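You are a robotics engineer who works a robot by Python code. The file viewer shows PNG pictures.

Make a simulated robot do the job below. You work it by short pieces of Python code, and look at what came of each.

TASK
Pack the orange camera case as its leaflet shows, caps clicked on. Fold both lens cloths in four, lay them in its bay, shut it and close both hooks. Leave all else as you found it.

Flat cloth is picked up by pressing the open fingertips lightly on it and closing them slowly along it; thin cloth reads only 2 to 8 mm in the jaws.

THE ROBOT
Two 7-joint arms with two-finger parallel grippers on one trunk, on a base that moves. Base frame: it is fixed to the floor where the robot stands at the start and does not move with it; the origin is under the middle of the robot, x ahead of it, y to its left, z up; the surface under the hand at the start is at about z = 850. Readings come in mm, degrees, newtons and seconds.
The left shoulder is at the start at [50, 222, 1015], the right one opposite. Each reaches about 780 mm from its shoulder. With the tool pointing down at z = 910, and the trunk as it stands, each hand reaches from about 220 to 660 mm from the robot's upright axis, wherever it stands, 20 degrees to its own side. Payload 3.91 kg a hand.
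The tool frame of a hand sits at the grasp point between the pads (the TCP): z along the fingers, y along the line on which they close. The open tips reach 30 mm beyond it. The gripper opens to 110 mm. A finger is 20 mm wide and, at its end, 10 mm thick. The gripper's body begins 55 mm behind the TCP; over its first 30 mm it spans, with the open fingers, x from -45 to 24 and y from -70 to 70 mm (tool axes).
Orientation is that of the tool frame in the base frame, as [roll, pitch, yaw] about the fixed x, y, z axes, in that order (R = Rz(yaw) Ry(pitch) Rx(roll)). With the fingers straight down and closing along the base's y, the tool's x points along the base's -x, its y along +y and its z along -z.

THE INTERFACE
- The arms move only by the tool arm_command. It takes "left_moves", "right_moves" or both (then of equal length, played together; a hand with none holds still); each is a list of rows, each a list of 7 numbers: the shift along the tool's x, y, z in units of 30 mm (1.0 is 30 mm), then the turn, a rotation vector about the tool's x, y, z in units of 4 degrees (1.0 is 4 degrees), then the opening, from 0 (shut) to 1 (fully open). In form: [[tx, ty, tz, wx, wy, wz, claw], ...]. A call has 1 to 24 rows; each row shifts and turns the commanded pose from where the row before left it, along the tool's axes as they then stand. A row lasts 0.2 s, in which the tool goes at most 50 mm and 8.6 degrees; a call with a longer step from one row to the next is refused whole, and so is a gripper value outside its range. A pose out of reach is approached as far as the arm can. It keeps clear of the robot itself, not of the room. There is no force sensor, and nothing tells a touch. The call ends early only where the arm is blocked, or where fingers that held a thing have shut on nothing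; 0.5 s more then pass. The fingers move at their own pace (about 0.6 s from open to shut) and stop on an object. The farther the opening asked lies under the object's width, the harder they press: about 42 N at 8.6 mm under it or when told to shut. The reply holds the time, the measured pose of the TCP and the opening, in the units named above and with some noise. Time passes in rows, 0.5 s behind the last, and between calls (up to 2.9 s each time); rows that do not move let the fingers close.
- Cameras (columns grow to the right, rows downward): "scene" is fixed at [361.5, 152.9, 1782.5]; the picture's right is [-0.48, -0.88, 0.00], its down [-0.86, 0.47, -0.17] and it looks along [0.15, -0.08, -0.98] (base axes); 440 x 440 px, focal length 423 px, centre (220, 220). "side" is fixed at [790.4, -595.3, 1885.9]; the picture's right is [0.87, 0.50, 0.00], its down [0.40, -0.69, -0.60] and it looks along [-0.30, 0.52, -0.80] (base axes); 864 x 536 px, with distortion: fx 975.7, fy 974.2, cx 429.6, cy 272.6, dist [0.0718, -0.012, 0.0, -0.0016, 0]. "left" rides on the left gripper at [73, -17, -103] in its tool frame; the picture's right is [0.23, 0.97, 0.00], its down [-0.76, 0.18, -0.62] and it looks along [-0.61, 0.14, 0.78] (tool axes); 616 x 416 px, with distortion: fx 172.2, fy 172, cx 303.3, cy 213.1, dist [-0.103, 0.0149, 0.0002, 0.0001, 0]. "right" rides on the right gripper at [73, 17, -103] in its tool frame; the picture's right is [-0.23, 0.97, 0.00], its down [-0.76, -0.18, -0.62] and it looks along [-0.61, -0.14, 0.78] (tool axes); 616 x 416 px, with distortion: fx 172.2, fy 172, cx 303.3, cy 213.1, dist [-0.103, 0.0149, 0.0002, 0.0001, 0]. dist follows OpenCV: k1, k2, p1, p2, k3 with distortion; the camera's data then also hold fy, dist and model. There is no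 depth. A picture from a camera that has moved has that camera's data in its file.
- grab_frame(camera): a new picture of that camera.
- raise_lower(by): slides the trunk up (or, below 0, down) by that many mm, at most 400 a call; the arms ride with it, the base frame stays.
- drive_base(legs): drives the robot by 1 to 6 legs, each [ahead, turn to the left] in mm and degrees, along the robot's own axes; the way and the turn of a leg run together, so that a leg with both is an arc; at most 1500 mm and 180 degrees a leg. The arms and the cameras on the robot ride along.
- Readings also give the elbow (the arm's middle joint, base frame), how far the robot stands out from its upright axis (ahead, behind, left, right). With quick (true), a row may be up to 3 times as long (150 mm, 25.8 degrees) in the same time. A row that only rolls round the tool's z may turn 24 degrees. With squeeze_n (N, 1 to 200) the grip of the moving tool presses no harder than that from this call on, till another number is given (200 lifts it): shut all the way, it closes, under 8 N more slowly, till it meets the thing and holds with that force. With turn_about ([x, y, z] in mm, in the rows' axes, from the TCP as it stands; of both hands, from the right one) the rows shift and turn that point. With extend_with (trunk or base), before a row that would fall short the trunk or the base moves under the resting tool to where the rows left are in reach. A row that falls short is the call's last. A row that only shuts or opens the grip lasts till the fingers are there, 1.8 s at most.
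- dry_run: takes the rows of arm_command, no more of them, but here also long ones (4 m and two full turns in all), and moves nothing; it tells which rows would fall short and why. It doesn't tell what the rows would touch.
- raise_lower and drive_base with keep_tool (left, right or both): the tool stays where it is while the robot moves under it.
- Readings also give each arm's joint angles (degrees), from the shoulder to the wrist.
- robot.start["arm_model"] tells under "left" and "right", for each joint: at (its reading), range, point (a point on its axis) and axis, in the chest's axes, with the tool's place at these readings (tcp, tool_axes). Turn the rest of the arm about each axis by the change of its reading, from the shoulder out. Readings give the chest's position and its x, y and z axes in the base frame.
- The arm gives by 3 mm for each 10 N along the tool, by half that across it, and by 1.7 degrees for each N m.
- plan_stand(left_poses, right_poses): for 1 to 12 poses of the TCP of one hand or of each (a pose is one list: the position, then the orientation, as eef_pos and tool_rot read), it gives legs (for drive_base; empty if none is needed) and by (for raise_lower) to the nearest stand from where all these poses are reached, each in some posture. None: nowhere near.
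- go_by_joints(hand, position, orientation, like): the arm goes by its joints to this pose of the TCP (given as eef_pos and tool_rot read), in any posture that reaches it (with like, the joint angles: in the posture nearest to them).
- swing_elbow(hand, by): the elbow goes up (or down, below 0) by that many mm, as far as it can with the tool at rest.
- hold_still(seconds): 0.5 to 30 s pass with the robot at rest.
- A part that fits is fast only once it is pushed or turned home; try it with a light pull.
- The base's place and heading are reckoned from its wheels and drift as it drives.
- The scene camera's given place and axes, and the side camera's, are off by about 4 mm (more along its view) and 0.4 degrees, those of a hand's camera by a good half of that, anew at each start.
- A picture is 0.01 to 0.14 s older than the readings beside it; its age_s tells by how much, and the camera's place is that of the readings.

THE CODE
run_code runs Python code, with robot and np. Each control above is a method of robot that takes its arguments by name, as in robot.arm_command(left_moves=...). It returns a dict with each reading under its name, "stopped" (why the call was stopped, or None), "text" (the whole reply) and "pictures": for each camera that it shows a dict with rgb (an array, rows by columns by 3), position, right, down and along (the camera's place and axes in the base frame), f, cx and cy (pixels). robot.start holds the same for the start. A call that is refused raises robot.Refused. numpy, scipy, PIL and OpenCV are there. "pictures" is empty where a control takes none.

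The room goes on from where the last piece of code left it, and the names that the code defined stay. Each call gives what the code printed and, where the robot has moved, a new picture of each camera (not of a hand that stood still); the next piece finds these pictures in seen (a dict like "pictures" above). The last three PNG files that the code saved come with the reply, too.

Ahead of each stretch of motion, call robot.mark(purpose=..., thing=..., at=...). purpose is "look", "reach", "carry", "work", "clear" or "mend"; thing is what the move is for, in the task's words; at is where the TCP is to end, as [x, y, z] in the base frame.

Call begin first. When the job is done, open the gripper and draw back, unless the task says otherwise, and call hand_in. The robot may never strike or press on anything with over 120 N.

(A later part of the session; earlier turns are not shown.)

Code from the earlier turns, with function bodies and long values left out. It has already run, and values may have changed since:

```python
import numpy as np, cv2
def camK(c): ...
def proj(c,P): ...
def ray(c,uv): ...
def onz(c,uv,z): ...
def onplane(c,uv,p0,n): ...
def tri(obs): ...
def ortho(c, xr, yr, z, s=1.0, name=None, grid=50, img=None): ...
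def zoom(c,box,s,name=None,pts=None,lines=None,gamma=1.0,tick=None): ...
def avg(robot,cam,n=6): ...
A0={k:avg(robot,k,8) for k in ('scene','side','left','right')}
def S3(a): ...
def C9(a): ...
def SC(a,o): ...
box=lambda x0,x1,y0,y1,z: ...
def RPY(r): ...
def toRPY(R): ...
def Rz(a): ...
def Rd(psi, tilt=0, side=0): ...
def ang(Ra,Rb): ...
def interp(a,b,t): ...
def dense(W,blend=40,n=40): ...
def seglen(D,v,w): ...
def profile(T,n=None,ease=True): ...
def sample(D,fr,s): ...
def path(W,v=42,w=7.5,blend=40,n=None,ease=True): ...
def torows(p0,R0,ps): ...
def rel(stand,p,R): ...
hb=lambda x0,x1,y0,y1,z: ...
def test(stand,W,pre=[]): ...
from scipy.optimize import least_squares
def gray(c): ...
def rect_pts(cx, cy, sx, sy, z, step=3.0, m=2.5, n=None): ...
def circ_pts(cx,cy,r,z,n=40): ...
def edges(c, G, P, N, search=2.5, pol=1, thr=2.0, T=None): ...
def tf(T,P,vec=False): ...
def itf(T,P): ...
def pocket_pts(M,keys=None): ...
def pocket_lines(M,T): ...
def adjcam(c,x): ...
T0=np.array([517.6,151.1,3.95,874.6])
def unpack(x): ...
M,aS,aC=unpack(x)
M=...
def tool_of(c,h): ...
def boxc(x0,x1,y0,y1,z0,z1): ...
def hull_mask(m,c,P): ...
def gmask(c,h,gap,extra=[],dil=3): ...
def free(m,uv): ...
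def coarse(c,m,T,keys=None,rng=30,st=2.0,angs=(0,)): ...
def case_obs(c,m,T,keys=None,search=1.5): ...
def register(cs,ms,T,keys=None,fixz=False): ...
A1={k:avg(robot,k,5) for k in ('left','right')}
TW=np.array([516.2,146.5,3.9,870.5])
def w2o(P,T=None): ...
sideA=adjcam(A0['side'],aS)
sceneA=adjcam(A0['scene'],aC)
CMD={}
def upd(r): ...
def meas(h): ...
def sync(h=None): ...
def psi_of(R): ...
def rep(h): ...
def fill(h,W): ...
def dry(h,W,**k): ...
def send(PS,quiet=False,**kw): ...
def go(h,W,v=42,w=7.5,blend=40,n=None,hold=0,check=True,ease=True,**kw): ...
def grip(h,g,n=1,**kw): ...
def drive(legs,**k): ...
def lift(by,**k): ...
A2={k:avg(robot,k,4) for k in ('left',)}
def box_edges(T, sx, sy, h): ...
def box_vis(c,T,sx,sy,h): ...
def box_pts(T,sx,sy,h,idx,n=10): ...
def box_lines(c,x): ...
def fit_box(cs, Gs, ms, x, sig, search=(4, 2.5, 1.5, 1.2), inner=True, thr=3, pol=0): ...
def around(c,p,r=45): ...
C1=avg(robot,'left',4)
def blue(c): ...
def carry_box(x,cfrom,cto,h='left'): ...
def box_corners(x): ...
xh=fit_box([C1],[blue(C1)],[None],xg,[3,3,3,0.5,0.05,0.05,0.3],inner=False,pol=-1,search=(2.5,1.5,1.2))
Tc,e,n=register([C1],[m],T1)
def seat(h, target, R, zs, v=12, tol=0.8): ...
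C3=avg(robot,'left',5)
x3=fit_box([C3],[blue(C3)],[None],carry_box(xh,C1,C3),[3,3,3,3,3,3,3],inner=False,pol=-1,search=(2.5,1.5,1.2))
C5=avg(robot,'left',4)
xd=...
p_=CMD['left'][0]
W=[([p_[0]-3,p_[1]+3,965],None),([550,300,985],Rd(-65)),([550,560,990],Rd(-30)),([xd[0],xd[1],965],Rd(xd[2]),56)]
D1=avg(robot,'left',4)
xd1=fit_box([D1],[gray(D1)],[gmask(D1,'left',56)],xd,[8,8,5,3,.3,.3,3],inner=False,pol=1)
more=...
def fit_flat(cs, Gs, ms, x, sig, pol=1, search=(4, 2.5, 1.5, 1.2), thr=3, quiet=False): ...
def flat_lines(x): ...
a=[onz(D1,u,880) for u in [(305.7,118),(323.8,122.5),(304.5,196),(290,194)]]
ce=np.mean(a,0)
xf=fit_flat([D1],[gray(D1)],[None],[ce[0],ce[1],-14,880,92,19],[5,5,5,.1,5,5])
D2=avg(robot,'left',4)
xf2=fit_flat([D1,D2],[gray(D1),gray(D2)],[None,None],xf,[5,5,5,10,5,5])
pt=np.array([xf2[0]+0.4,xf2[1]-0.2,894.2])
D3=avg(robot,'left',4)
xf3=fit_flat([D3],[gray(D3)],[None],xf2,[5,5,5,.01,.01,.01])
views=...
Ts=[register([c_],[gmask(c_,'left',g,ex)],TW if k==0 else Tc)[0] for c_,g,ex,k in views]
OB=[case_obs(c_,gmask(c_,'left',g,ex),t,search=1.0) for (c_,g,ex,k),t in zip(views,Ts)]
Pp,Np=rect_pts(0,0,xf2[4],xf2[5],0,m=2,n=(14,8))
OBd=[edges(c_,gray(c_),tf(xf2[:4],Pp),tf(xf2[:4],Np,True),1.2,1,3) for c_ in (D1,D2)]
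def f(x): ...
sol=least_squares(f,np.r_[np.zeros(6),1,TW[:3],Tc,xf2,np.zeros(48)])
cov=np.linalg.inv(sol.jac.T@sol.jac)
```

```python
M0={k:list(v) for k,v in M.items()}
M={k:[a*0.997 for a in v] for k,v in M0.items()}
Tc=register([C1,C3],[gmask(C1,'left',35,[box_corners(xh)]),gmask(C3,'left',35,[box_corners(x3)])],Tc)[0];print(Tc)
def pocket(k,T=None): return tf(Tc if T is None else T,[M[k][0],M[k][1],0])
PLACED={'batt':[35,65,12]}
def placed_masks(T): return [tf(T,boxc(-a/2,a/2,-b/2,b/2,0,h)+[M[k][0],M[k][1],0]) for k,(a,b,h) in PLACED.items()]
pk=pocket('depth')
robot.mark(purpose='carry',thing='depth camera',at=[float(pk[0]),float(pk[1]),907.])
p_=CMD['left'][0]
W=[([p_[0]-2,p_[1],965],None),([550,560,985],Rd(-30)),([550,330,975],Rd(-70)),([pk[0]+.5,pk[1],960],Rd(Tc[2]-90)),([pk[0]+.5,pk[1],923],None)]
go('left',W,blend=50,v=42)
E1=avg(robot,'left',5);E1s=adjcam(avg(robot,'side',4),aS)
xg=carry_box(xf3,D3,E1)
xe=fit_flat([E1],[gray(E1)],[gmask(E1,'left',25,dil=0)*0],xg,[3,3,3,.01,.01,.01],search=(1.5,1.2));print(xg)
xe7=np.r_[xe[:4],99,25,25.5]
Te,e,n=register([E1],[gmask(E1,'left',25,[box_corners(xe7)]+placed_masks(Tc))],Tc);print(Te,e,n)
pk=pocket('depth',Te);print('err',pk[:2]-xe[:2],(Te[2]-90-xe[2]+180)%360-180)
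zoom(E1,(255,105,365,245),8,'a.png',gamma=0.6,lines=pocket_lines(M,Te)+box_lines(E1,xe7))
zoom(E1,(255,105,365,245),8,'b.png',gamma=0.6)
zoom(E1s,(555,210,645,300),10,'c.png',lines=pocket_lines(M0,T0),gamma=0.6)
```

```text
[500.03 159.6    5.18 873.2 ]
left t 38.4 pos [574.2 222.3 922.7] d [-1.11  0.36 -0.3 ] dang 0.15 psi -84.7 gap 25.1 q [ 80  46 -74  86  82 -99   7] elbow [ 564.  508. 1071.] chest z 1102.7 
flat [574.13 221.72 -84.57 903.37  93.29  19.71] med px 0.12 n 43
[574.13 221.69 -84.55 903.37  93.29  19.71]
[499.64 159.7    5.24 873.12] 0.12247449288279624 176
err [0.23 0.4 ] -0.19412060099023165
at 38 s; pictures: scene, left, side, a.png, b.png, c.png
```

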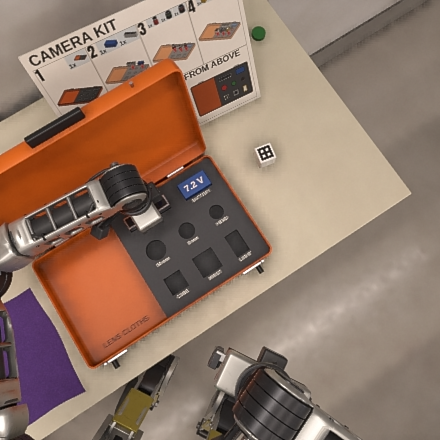

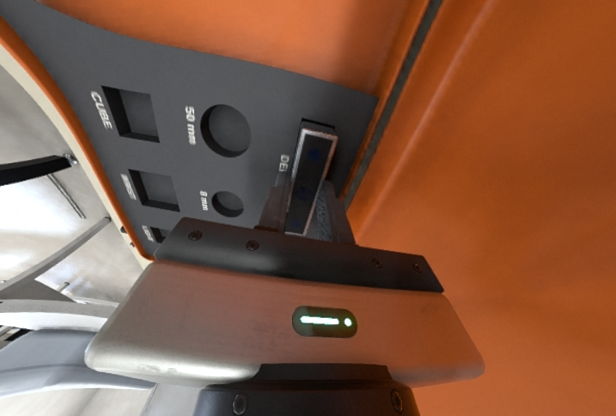

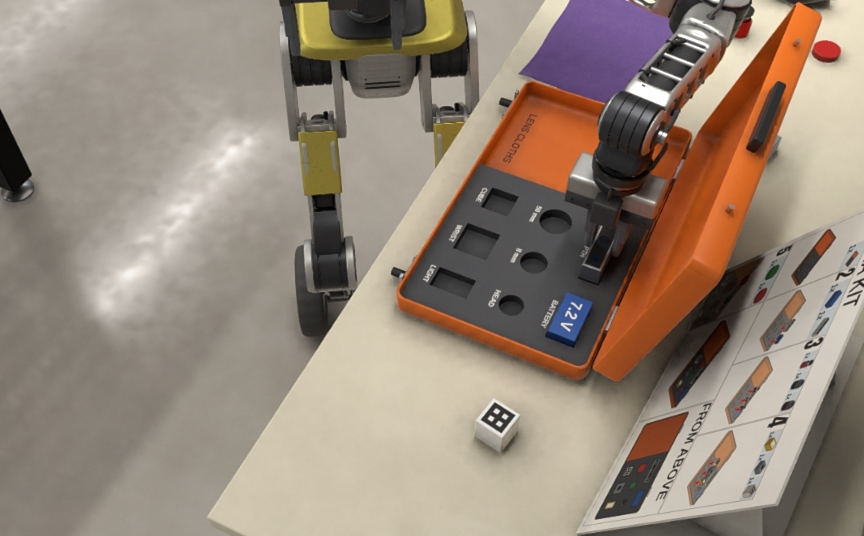

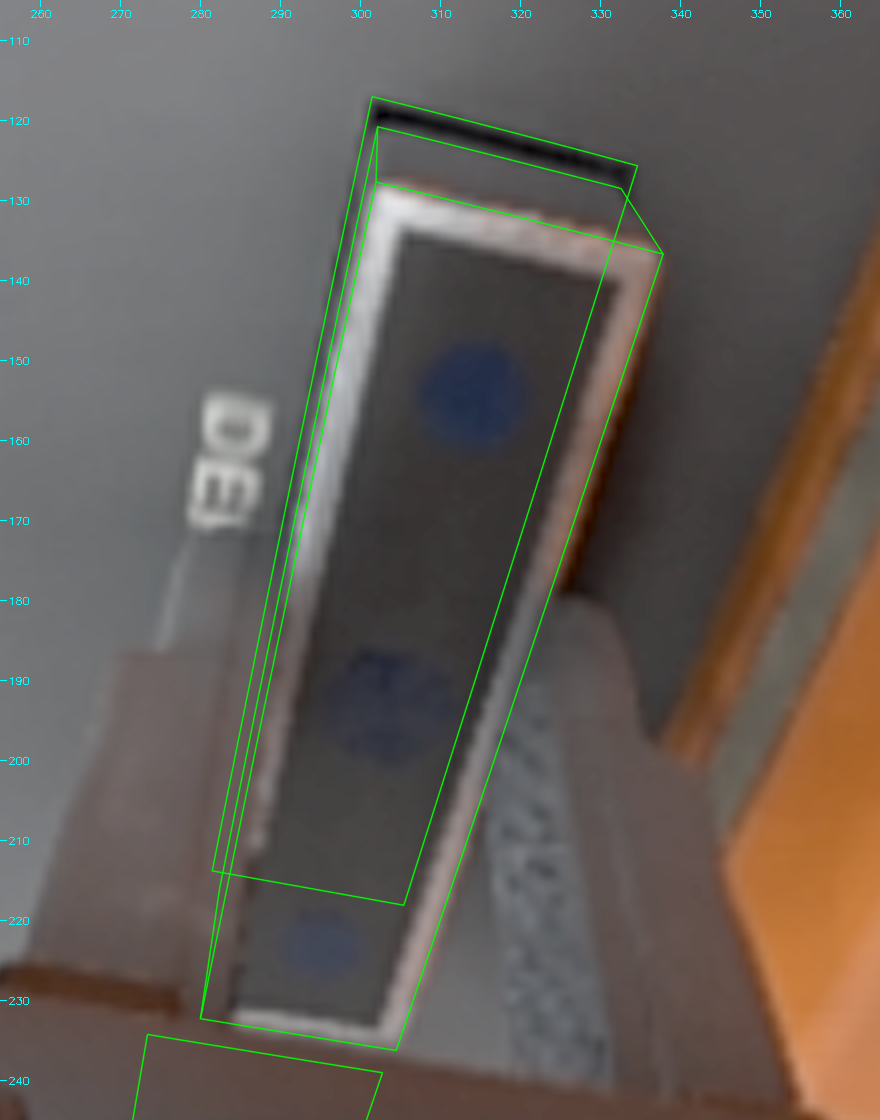

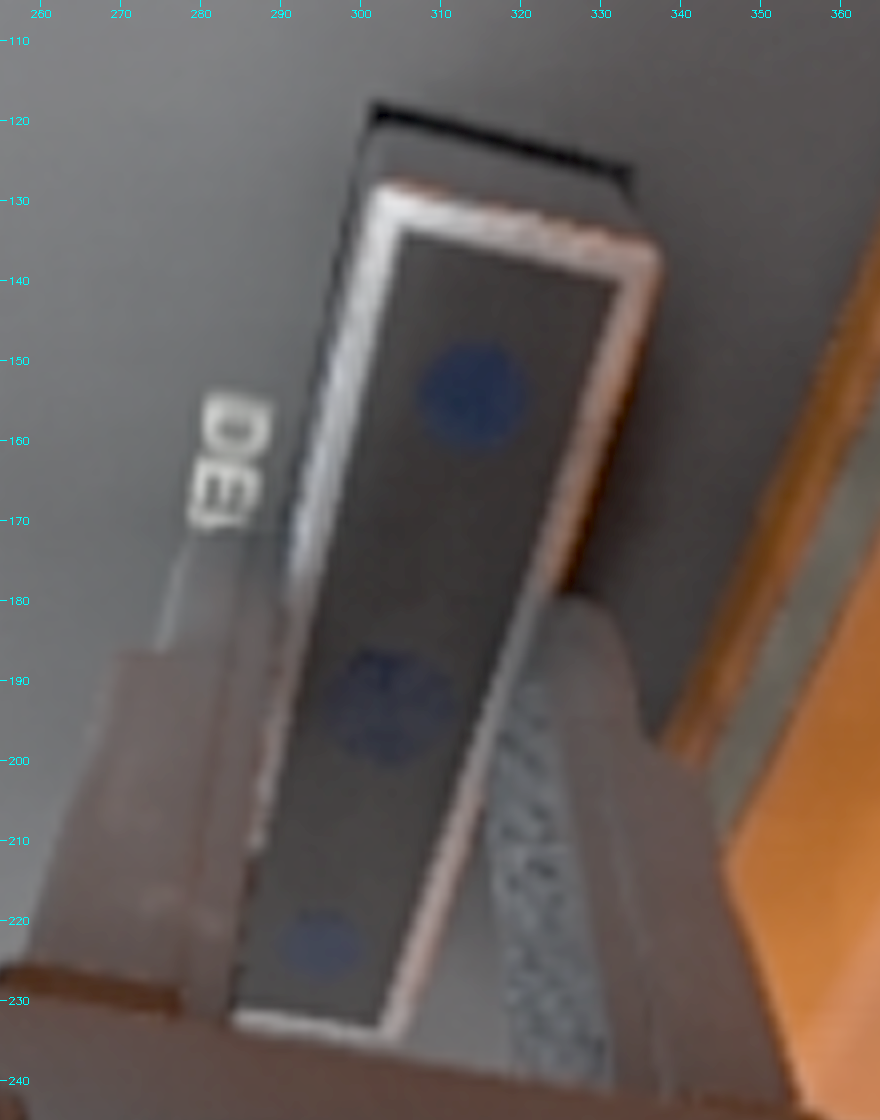

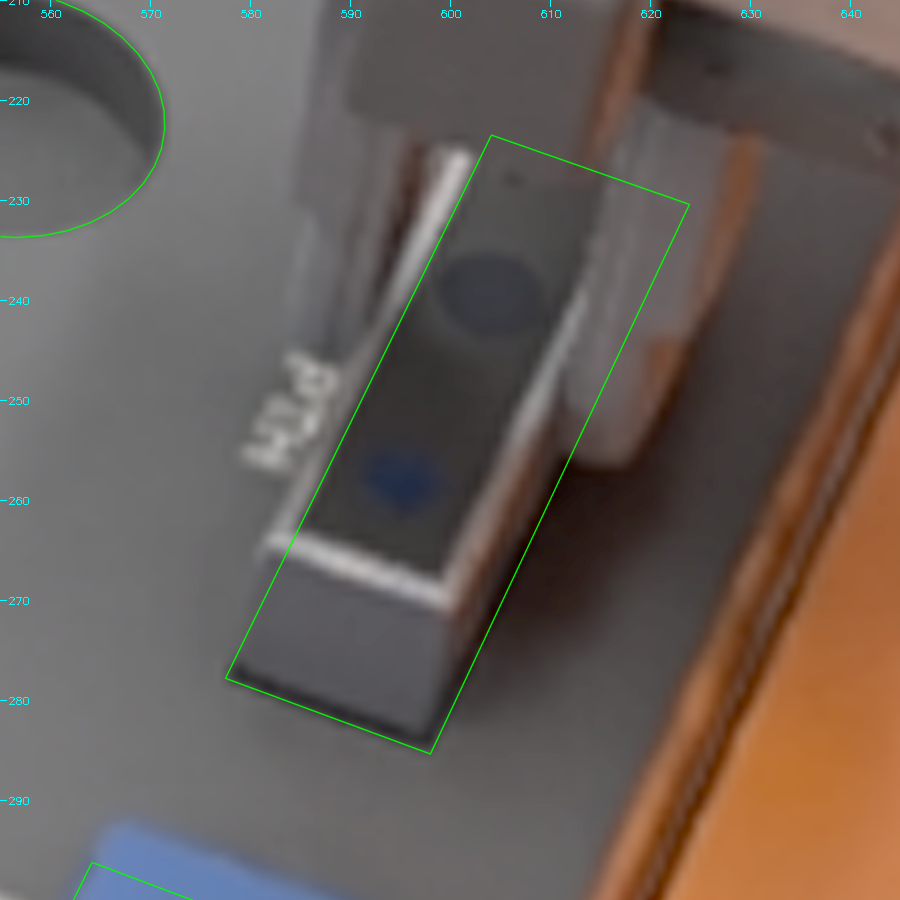

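```python
def insert(h,d,dpsi,zrim,depth,thing,opento):
    c=CMD[h][0]+[d[0],d[1],0];R=Rz(dpsi)@CMD[h][1]
    go(h,[([c[0],c[1],min(zrim+2.5,c[2]-0.3)],R),([c[0],c[1],zrim-6],R)],v=6,blend=1,check=False)
    if meas(h)[0][2]-(zrim-6)>2.2: print('CAUGHT');return False
    z=zrim-depth
    go(h,[([c[0],c[1],z],R)],v=7,check=False)
    if meas(h)[0][2]-z>3.5: print('SHORT');return False
    robot.mark(purpose='clear',thing=thing,at=[float(c[0]),float(c[1]),float(z+50)])
    grip(h,opento);return True
# tripod head from the pictures taken on the way
ph,e=tri([(D1,(409,19)),(A2['left'],(547,56))]);print(ph,e)
print(onz(D1,(388,36),850))
ok=insert('left',pk[:2]-xe[:2],-0.2,918.3,12.0,'depth camera',42)
zoom(avg(robot,'side',3),(555,210,645,300),8,'c.png',gamma=0.6)
zoom(D1,(350,0,450,80),9,'a.png',gamma=0.7)
zoom(A2['left'],(495,25,575,90),10,'b.png',gamma=0.7)
```

```text
[564.5  771.77 890.19] [1.3810916286785424, 1.3810916286784531]
[566.56 774.17 850.  ]
left t 39.7 pos [574.7 222.9 913. ] d [-0.84  0.56  0.7 ] dang 0.21 psi -85.2 gap 25.1 q [ 79  46 -74  86  82 -98   7] elbow [ 564.  509. 1067.] chest z 1102.7 
left t 40.2 pos [574.8 222.9 907.1] d [-0.74  0.56  0.8 ] dang 0.23 psi -85.2 gap 25.1 q [ 79  46 -74  86  81 -97   7] elbow [ 563.   509.  1064.1] chest z 1102.7 
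left t 40.8 pos [574.7 222.9 907. ] d [-0.84  0.56  0.7 ] dang 0.23 psi -85.2 gap 42.1 q [ 79  46 -74  86  81 -97   7] elbow [ 563.   509.  1064.1] chest z 1102.7
at 41 s; pictures: scene, left, side, c.png, a.png, b.png
```

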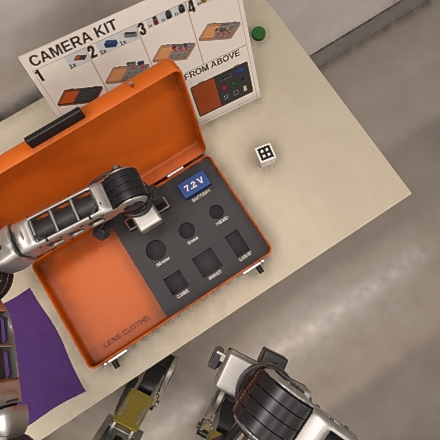

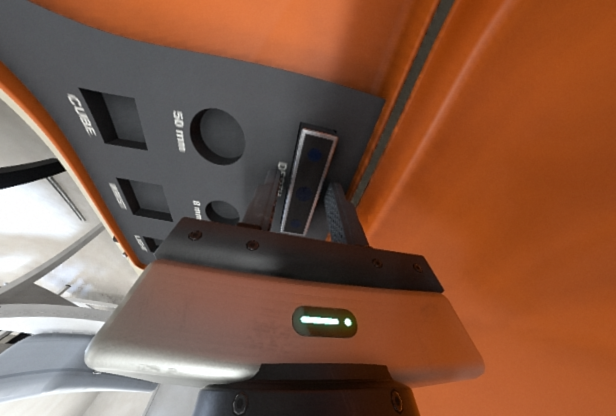

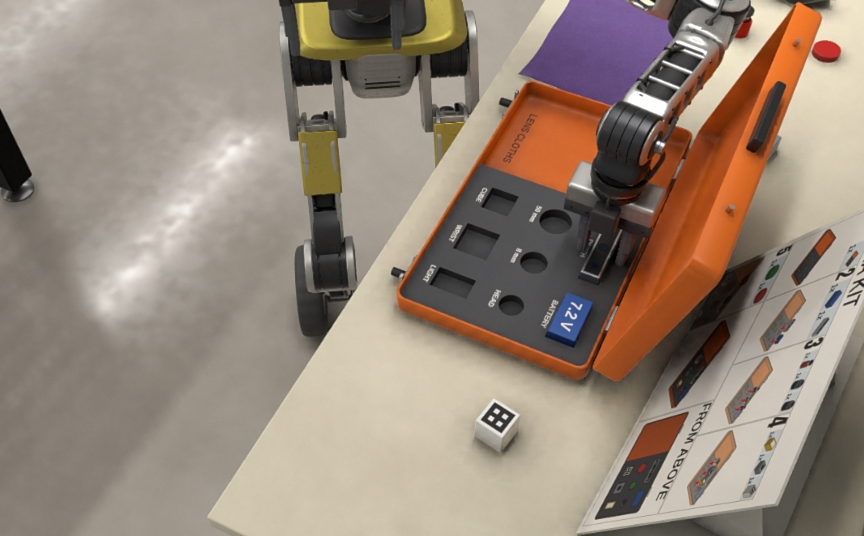

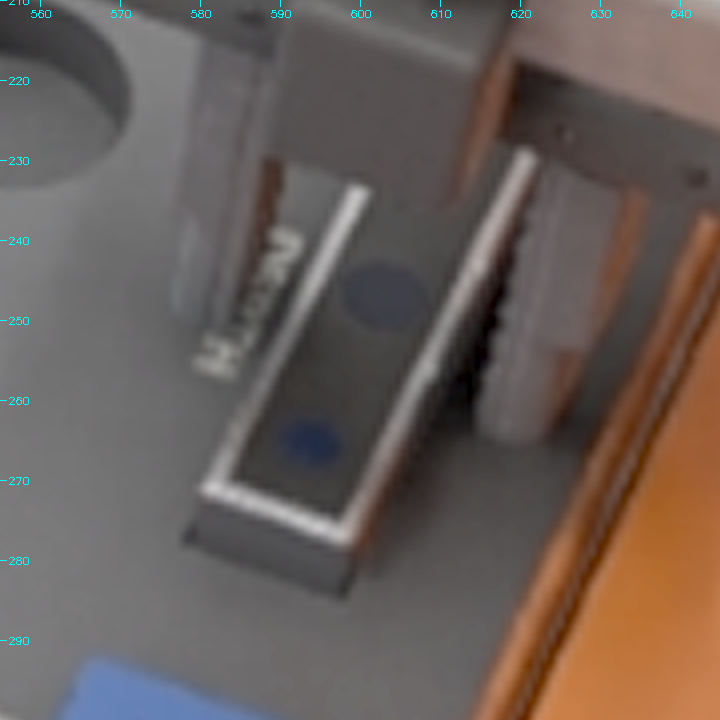

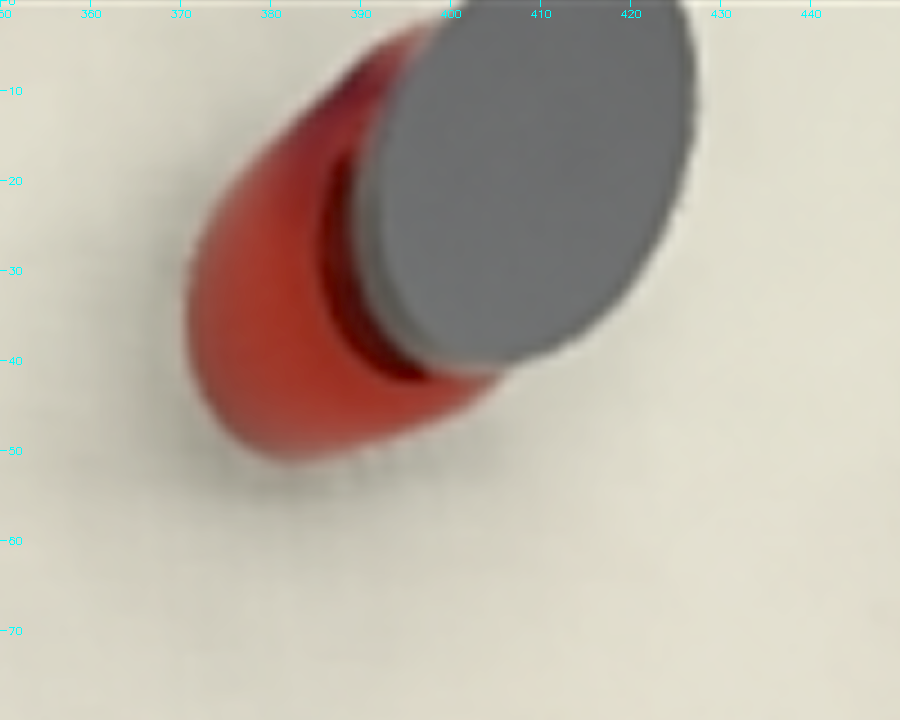

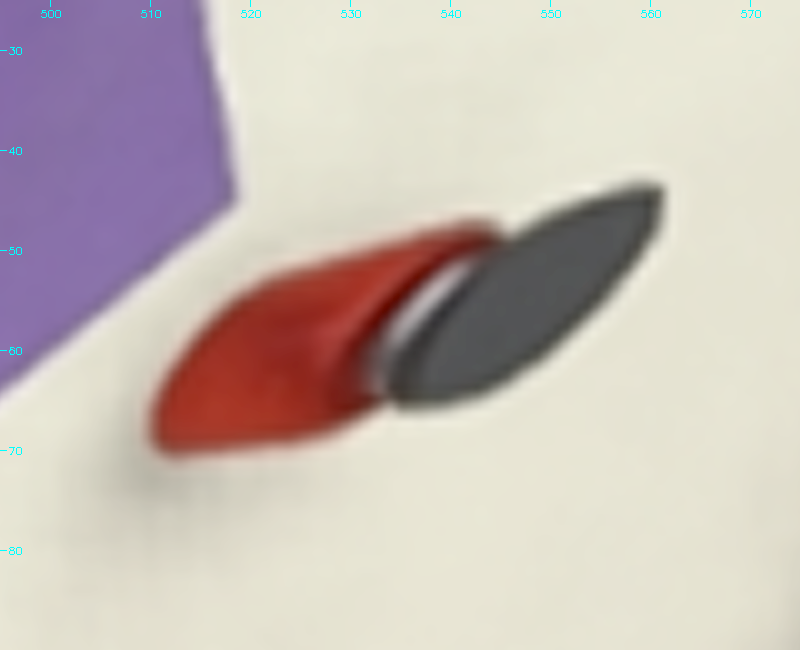

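```python
PLACED['depth']=[25,99,14]
robot.mark(purpose='reach',thing='tripod head',at=[565.,773.,896.])
p_=CMD['left'][0]
W=[([p_[0]-3,p_[1]+3,965],None),([545,400,980],Rd(-55)),([560,620,985],Rd(-10)),([565,773,965],Rd(12),56)]
go('left',W,blend=60,v=46)
H1=avg(robot,'left',4)
xp=fit_flat([H1],[gray(H1)],[None],[565,773,0,895,13],[6,6,.01,.1,3],search=(7,4,2.5,1.5))
xp=fit_flat([H1,D1],[gray(H1),gray(D1)],[None,None],xp,[6,6,.01,10,3],search=(7,4,2.5,1.5))
zoom(H1,around(H1,[565,773,875],50),8,'a.png',lines=flat_lines(xp)+flat_lines(np.r_[xp[:3],850,14.5]),gamma=0.7)
ortho(H1,(250,900),(500,1100),850,1.8,'b.png')
```

```text
left t 44.6 pos [564.3 773.8 964.7] d [-0.7  0.8 -0.3] dang 0.50 psi 11.6 gap 54.3 q [ 84 144 -80 112  97 -94  33] elbow [ 290.  862. 1131.] chest z 1105.2 
flat [562.28 772.01  -0.   895.    12.51] med px 0.09 n 48
flat [563.78 772.8    0.   891.46  12.93] med px 0.15 n 69
at 45 s; pictures: scene, left, side, a.png, b.png
```

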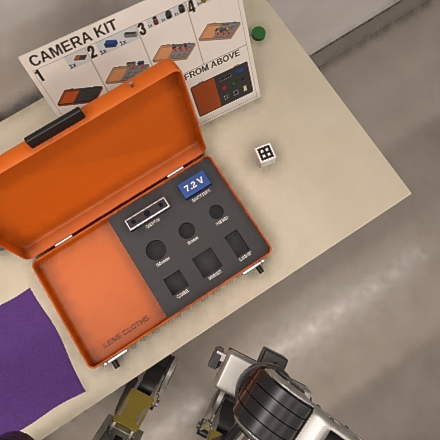

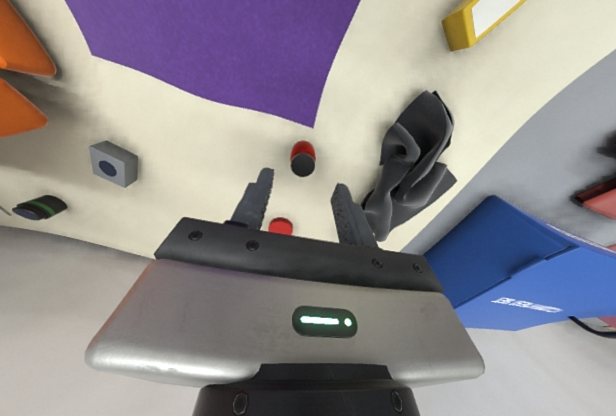

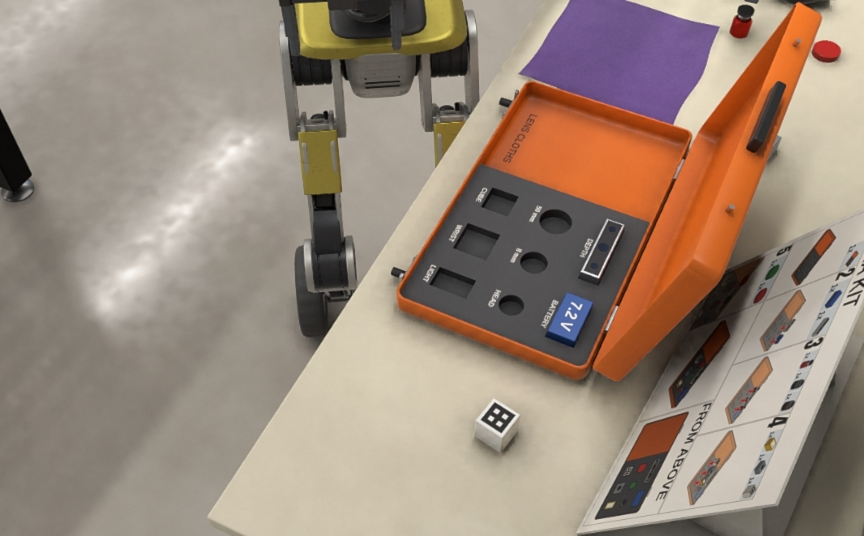

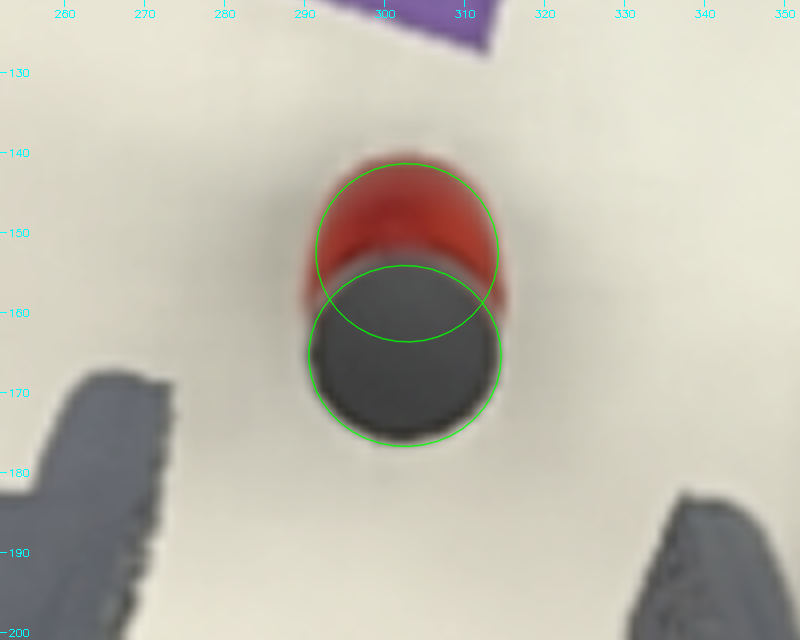

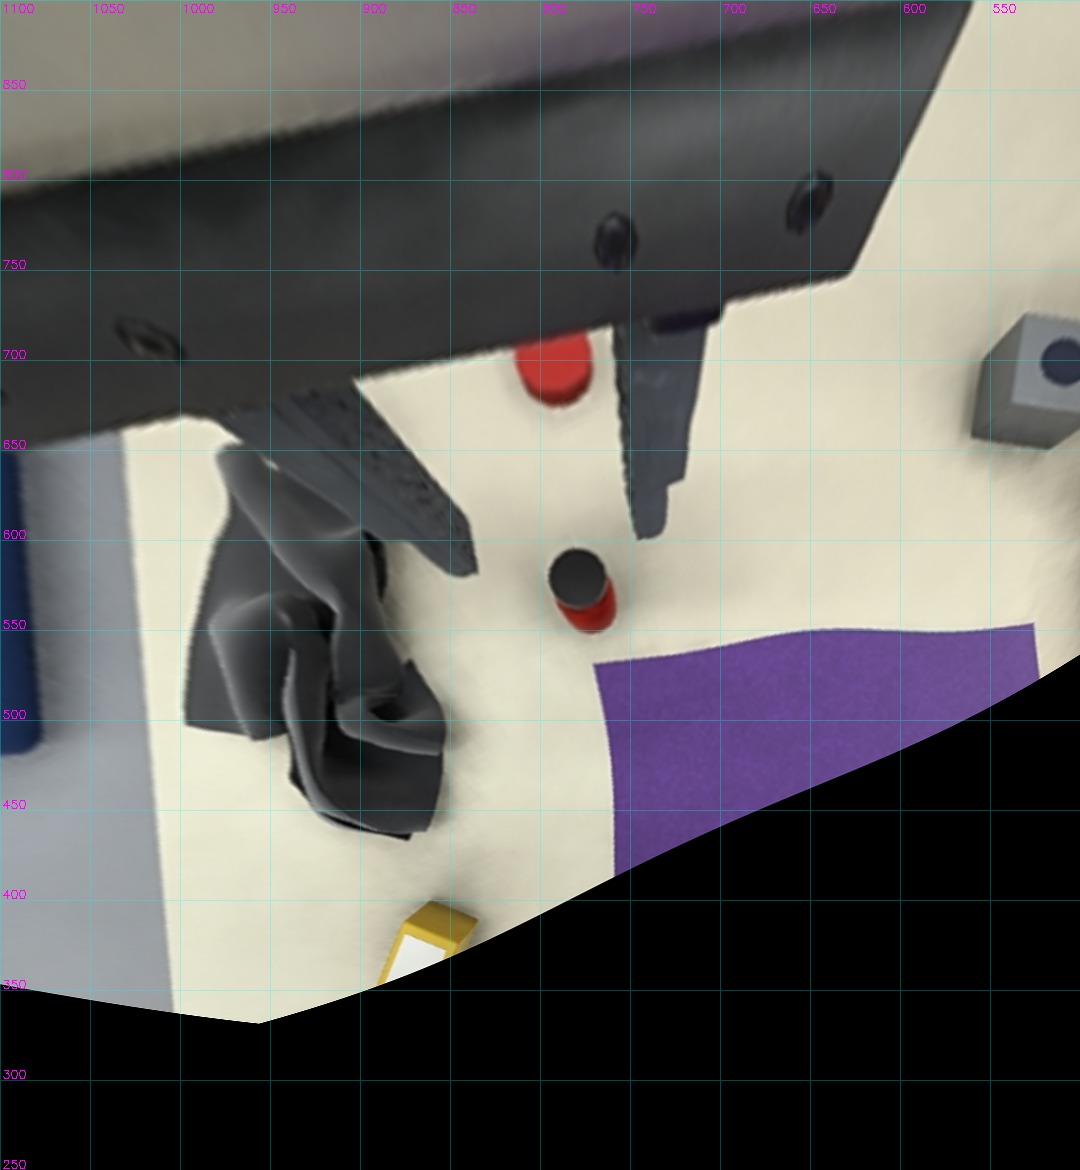

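```python
cyl = r'''
def fit_cyl(cs,Gs,ms,x,sig,pol=1,search=(4,2.5,1.5,1.2),thr=3,top=True,quiet=False):
    # x=[x,y,z0,r0,z1,r1,zside]: base ring, top ring, side lines up to z0+zside ; silhouettes only
    x=np.array(x,float);x0=x.copy();sig=np.array(sig,float)
    def angs(c,x):
        d=np.array(c['position'][:2])-x[:2];a=np.arctan2(d[1],d[0]);D=np.linalg.norm(d);return a,np.arccos(min(x[3]/D,0.99))
    def pts(x,a,b):
        u=lambda t:np.stack([np.cos(t),np.sin(t),0*t],1)
        n0=u(a+np.linspace(-b,b,24));n1=u(a+np.pi+np.linspace(-1.5,1.5,24 if top else 0));n2=u(np.repeat([a-b,a+b],6))
        zz=np.tile(np.linspace(2,x0[6],6),2)
        P=np.vstack([n0*x[3]+[x[0],x[1],x[2]],n1*x[5]+[x[0],x[1],x[4]],n2*x[3]+[x[0],x[1],x[2]]+zz[:,None]*[0,0,1]])
        N=np.vstack([n0,n1,n2]);T=np.cross(N,[0,0,1.]);T[-12:]=[0,0,1];return P,N,T
    for se in search:
        ob=[]
        for c,G,m in zip(cs,Gs,ms):
            a,b=angs(c,x);P,N,T=pts(x,a,b);q,n,ok,st=edges(c,G,P,N,se,pol,thr,T)
            if m is not None: ok&=free(m,q)
            ob.append((c,a,b,q,n,ok))
        f=lambda x:np.concatenate([(((proj(c,pts(x,a,b)[0])-q)*n).sum(1))[ok]/0.3 for c,a,b,q,n,ok in ob])
        def g(x):
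            r=f(x);r=np.sign(r)*np.sqrt(np.log1p(r*r)) if se<=2.5 else np.sign(r)*np.sqrt(2*(np.sqrt(1+r*r)-1))
            return np.r_[r,(x-x0)/sig]
        x=least_squares(g,x).x
    if not quiet: print('cyl',x,'med px %.2f'%(np.median(np.abs(f(x)))*0.3),'n',len(f(x)))
    return x
def cyl_lines(x): return flat_lines(np.array([x[0],x[1],0,x[2],x[3]]))+flat_lines(np.array([x[0],x[1],0,x[4],x[5]]))
def cyl_hull(x): return np.vstack(cyl_lines(x))
def carry_cyl(x,cfrom,cto,h='left'):
    p,R=tool_of(cfrom,h);p2,R2=tool_of(cto,h);f=lambda q:R2@R.T@(np.array(q)-p)+p2
    a=f([x[0],x[1],x[2]]);b=f([x[0],x[1],x[4]]);o=np.array(x,float);o[:3]=a;o[4]=b[2];return o
def chan(c,i): return c['rgb'][...,i].astype(np.float32)
'''
open('cyl.py','w').write(cyl);exec(cyl)
xc=fit_cyl([H1],[chan(H1,1)],[None],[563,772.5,849.5,14.5,893,13,20],[5,5,.3,1,5,1,1])
go('left',[([xc[0]+.6,xc[1]-.5,930],Rd(12),48),([xc[0]+.6,xc[1]-.5,896],None,48)],v=30,blend=20)
H2=avg(robot,'left',4)
xc=fit_cyl([H1,H2],[chan(H1,1),chan(H2,1)],[None,gmask(H2,'left',48,dil=1)],xc,[5,5,5,1,5,1,1])
print(tool_of(H2,'left')[0])
grip('left',18)
H3=avg(robot,'left',4)
xc3=fit_cyl([H3],[chan(H3,1)],[gmask(H3,'left',29,dil=0)],xc,[3,3,.01,.01,.01,.01,1],search=(2.5,1.5,1.2))
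zoom(H2,around(H2,[565,773,875],50),8,'a.png',lines=cyl_lines(xc),gamma=0.7)
zoom(H3,around(H3,[565,773,875],50),8,'b.png',lines=cyl_lines(xc3),gamma=0.7)
```

```text
cyl [562.6  772.11 849.5   14.33 893.58  12.76  20.  ] med px 0.07 n 60
left t 45.9 pos [563.  771.8 896.1] d [-0.2   0.19  0.1 ] dang 0.25 psi 12.1 gap 48.3 q [ 88 144 -94 113  90 -85  34] elbow [ 290.  863. 1110.] chest z 1105.0 
cyl [562.49 772.09 849.7   14.27 894.    12.67  20.  ] med px 0.08 n 120
[563.01 772.06 895.97]
left t 46.4 pos [562.9 771.9 896.1] d [-0.3   0.29  0.1 ] dang 0.25 psi 12.1 gap 28.6 q [ 88 144 -94 113  90 -85  34] elbow [ 290.  863. 1111.] chest z 1105.2 
cyl [562.36 772.1  849.7   14.27 894.    12.67  20.  ] med px 0.07 n 42
at 46 s; pictures: scene, left, side, a.png, b.png
```

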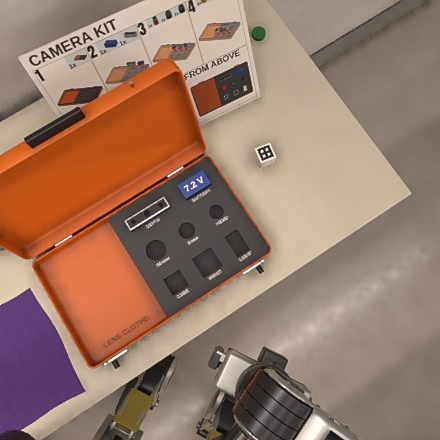

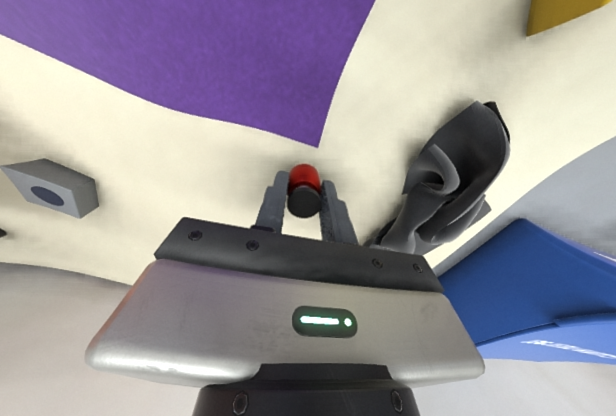

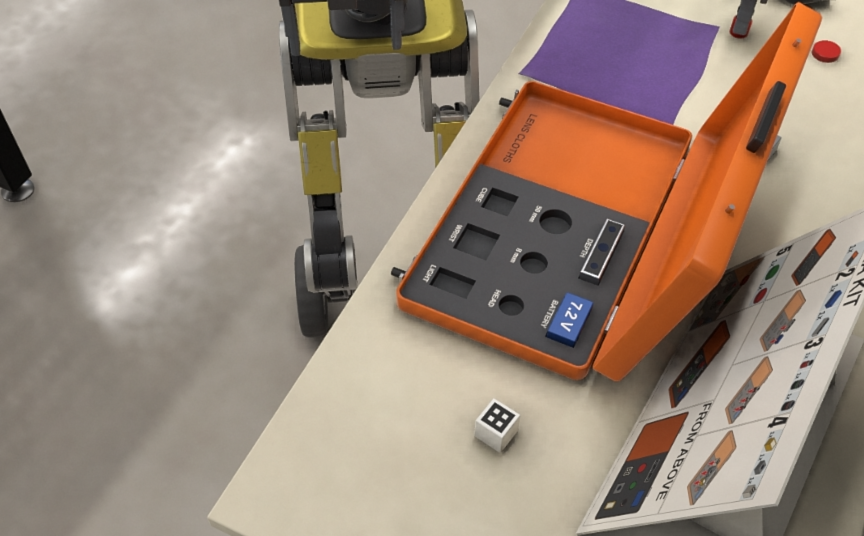

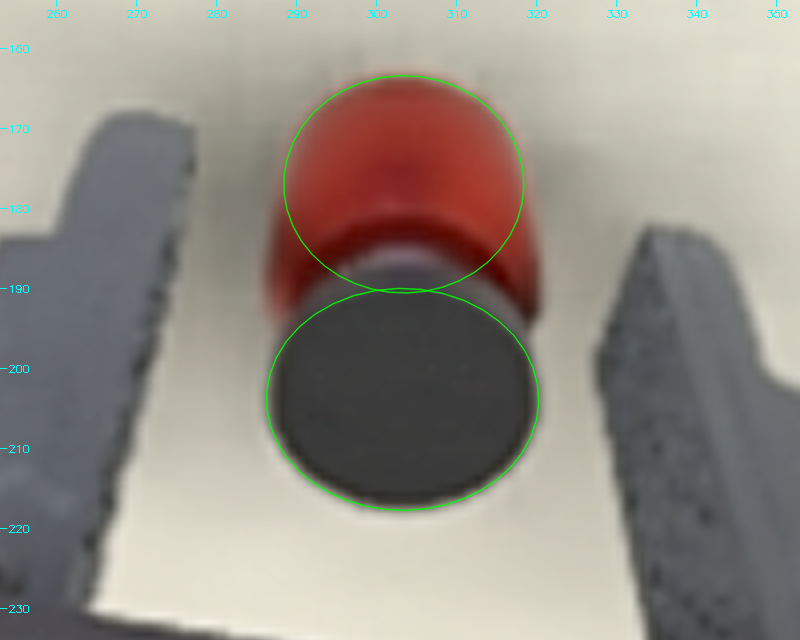

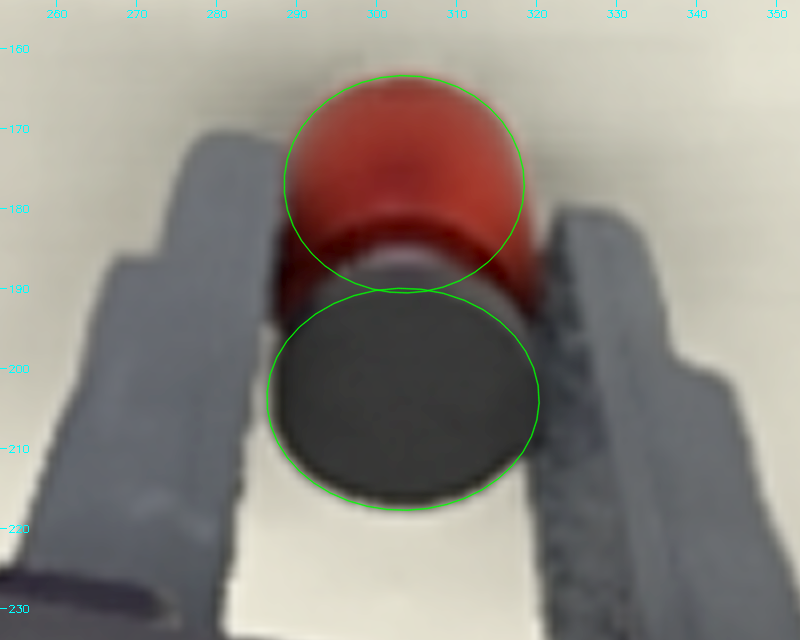

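```python
def aim(h,cgrasp,ppart,R,target):
    p,Rg=tool_of(cgrasp,h);o=R@Rg.T@(np.array(ppart)-p);return np.array(target)-o
pk=pocket('head');Rp=Rd(-80)
tp=aim('left',H3,xc3[:3],Rp,pk+[0,0,5])+[0.6,-0.4,0];print(tp)
robot.mark(purpose='carry',thing='tripod head',at=[float(tp[0]),float(tp[1]),907.])
p_=CMD['left'][0]
W=[([p_[0],p_[1]-2,960],None),([560,600,975],Rd(-12)),([535,330,975],Rd(-55)),([tp[0],tp[1],962],Rp),(tp,None)]
go('left',W,blend=50,v=44)
H4=avg(robot,'left',5)
xg=carry_cyl(xc3,H3,H4)
red=lambda c:chan(c,0)-chan(c,1)
xe=fit_cyl([H4],[red(H4)],[gmask(H4,'left',29,dil=0)],xg,[2,2,.01,.01,.01,.01,1],pol=-1,top=False,search=(1.5,1.2));print(xg)
Te,e,n=register([H4],[gmask(H4,'left',29,[cyl_hull(xg)]+placed_masks(Tc))],Tc);print(Te,e,n)
pk=pocket('head',Te);d=pk[:2]-xg[:2];print('err',d,pk[:2]-xe[:2],'height',xg[2]-Te[3])
zoom(H4,(260,140,350,230),8,'a.png',gamma=0.6,lines=pocket_lines(M,Te)+cyl_lines(xg))
if np.abs(xe[:2]-xg[:2]).max()<1 and np.abs(d).max()<4:
    ok=insert('left',d,0,tool_of(H4,'left')[0][2]-(xg[2]-Te[3]),13.2,'tripod head',46)
zoom(avg(robot,'side',3),(470,240,560,330),8,'c.png',gamma=0.6)
```

```text
[512.25  86.87 924.46]
left t 50.7 pos [510.8  86.6 924.7] d [-1.45 -0.27  0.24] dang 0.25 psi -79.9 gap 28.6 q [ 84  17 -76  56  79 -97  12] elbow [ 500.  373. 1082.] chest z 1105.3 
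cyl [510.08  86.72 878.38  14.27 922.68  12.67  20.  ] med px 0.22 n 25
[510.38  86.68 878.38  14.27 922.68  12.67  20.  ]
[499.87 159.31   5.19 872.76] 0.09703630174407402 157
err [1.36 0.83] [1.66 0.79] height 5.6281569406291965
left t 51.7 pos [512.5  87.8 914.1] d [-1.11  0.1   1.08] dang 0.28 psi -79.8 gap 28.6 q [ 83  17 -76  57  78 -96  12] elbow [ 501.  375. 1077.] chest z 1105.3 
left t 52.4 pos [512.7  88.  908.3] d [-0.91  0.3   2.48] dang 0.28 psi -79.8 gap 28.6 q [ 84  17 -78  57  80 -95  12] elbow [ 502.   376.  1076.9] chest z 1105.4 
left t 53.4 pos [512.7  88.  906.5] d [-0.91  0.3   0.68] dang 0.28 psi -79.8 gap 45.6 q [ 83  17 -78  57  80 -95  12] elbow [ 502.  376. 1076.] chest z 1105.3
at 53 s; pictures: scene, left, side, a.png, c.png
```

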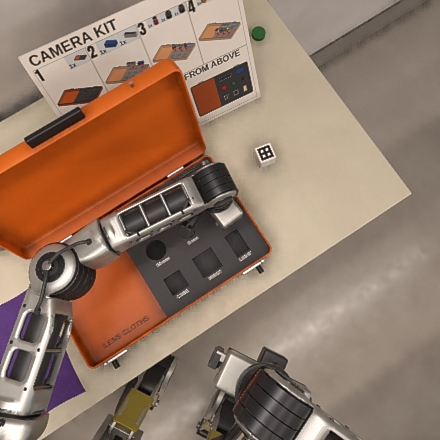

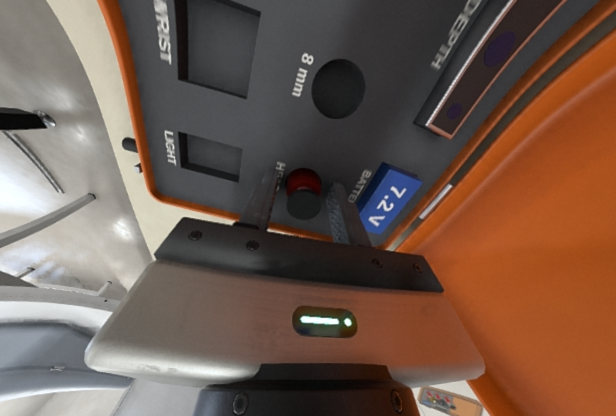

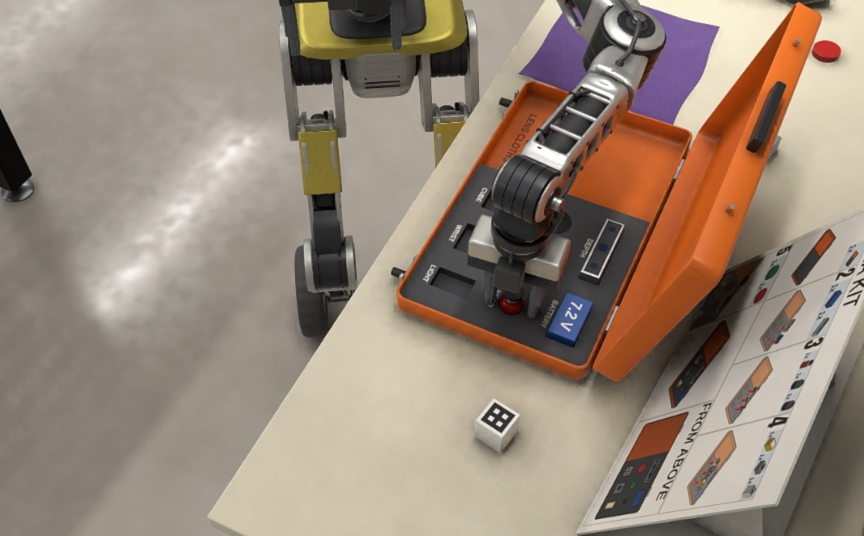

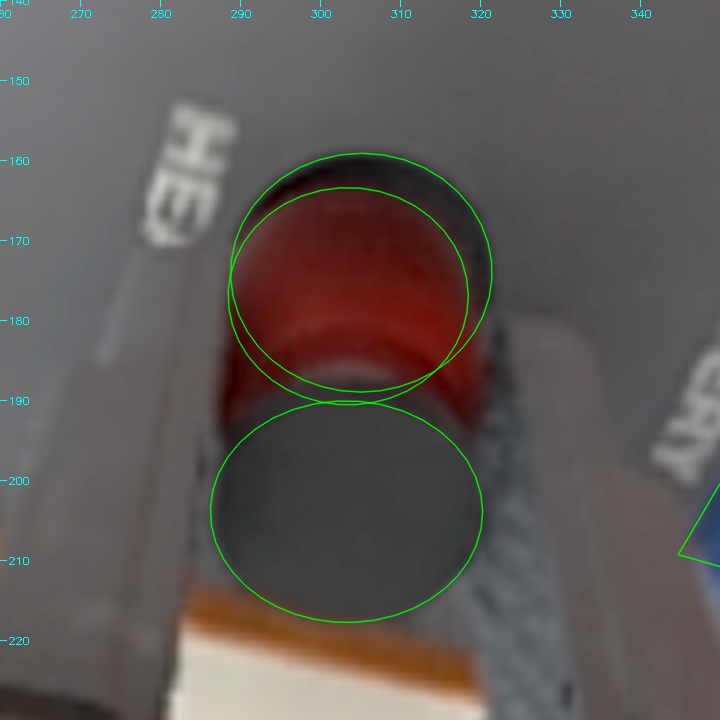

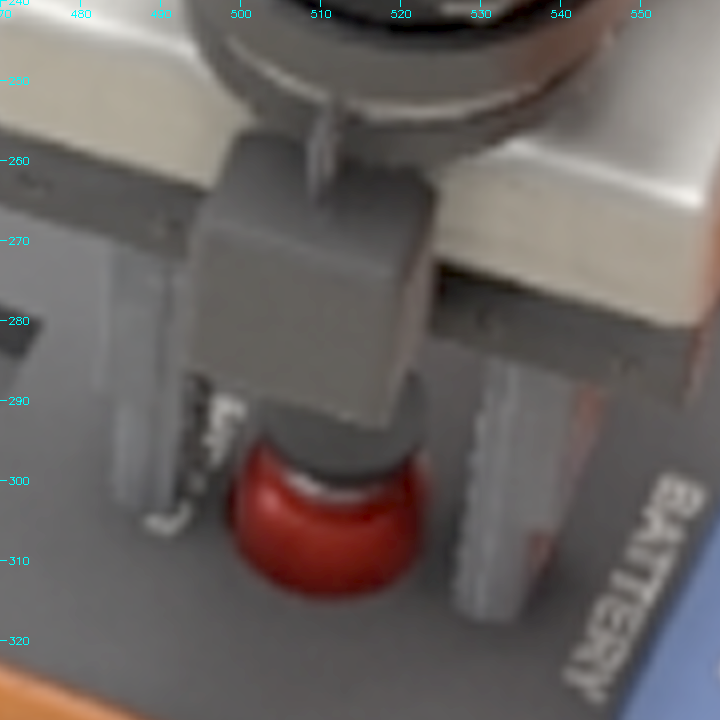

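```python
PLACED['head']=[29,29,33]
Tc=np.array([499.85,159.5,5.2,873.0])
LID=dict(hx=127.5,hz=11.5,y0=-131,y1=320,L=260,t=46,a=16.8)
def lid_frame(T,a=None):
    a=np.radians(LID['a'] if a is None else a)
    o=tf(T,[LID['hx'],0,LID['hz']]);es=tf(T,[np.sin(a),0,np.cos(a)],True);et=tf(T,[np.cos(a),0,-np.sin(a)],True);ey=tf(T,[0,1,0],True)
    return o,es,et,ey
def lid_lines(T,a=None):
    o,es,et,ey=lid_frame(T,a);c_=lambda s_,t_,y_:o+s_*es+t_*et+y_*ey
    L=[]
    for y_ in (LID['y0'],LID['y1']): L.append([c_(s_,t_,y_) for s_,t_ in ((2,0),(LID['L'],0),(LID['L'],LID['t']),(2,LID['t']),(2,0))])
    for s_,t_ in ((2,0),(LID['L'],0),(LID['L'],LID['t']),(2,LID['t'])): L.append([c_(s_,t_,LID['y0']),c_(s_,t_,LID['y1'])])
    return L
print('hinges',[itf(T0,tri([(sideA,a),(sceneA,b)])[0]) for a,b in [((616.3,305.5),(166.7,176)),((606.3,330),(183,166.6)),(S3((431,556)),SC((272,1030),(0,40))),(S3((401,624)),SC((358,976),(0,40)))]])
print('pin',itf(T0,tri([(sideA,S3((587,737))),(sceneA,(132.0,86))])[0]))
zoom(sideA,(560,0,864,400),3,'a.png',lines=lid_lines(T0),gamma=0.8)
zoom(D1,(0,0,230,320),4,'b.png',lines=lid_lines(Tc),gamma=0.7)
zoom(D2,(0,150,200,340),6,'c.png',gamma=0.6)
```

```text
hinges [array([127.52, -24.31,  12.18]), array([127.55, -65.13,  11.56]), array([127.56, 257.89,  10.76]), array([127.74, 215.52,  11.98])]
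pin [212.16 -46.1  258.94]
at 53 s; pictures: a.png, b.png, c.png
```

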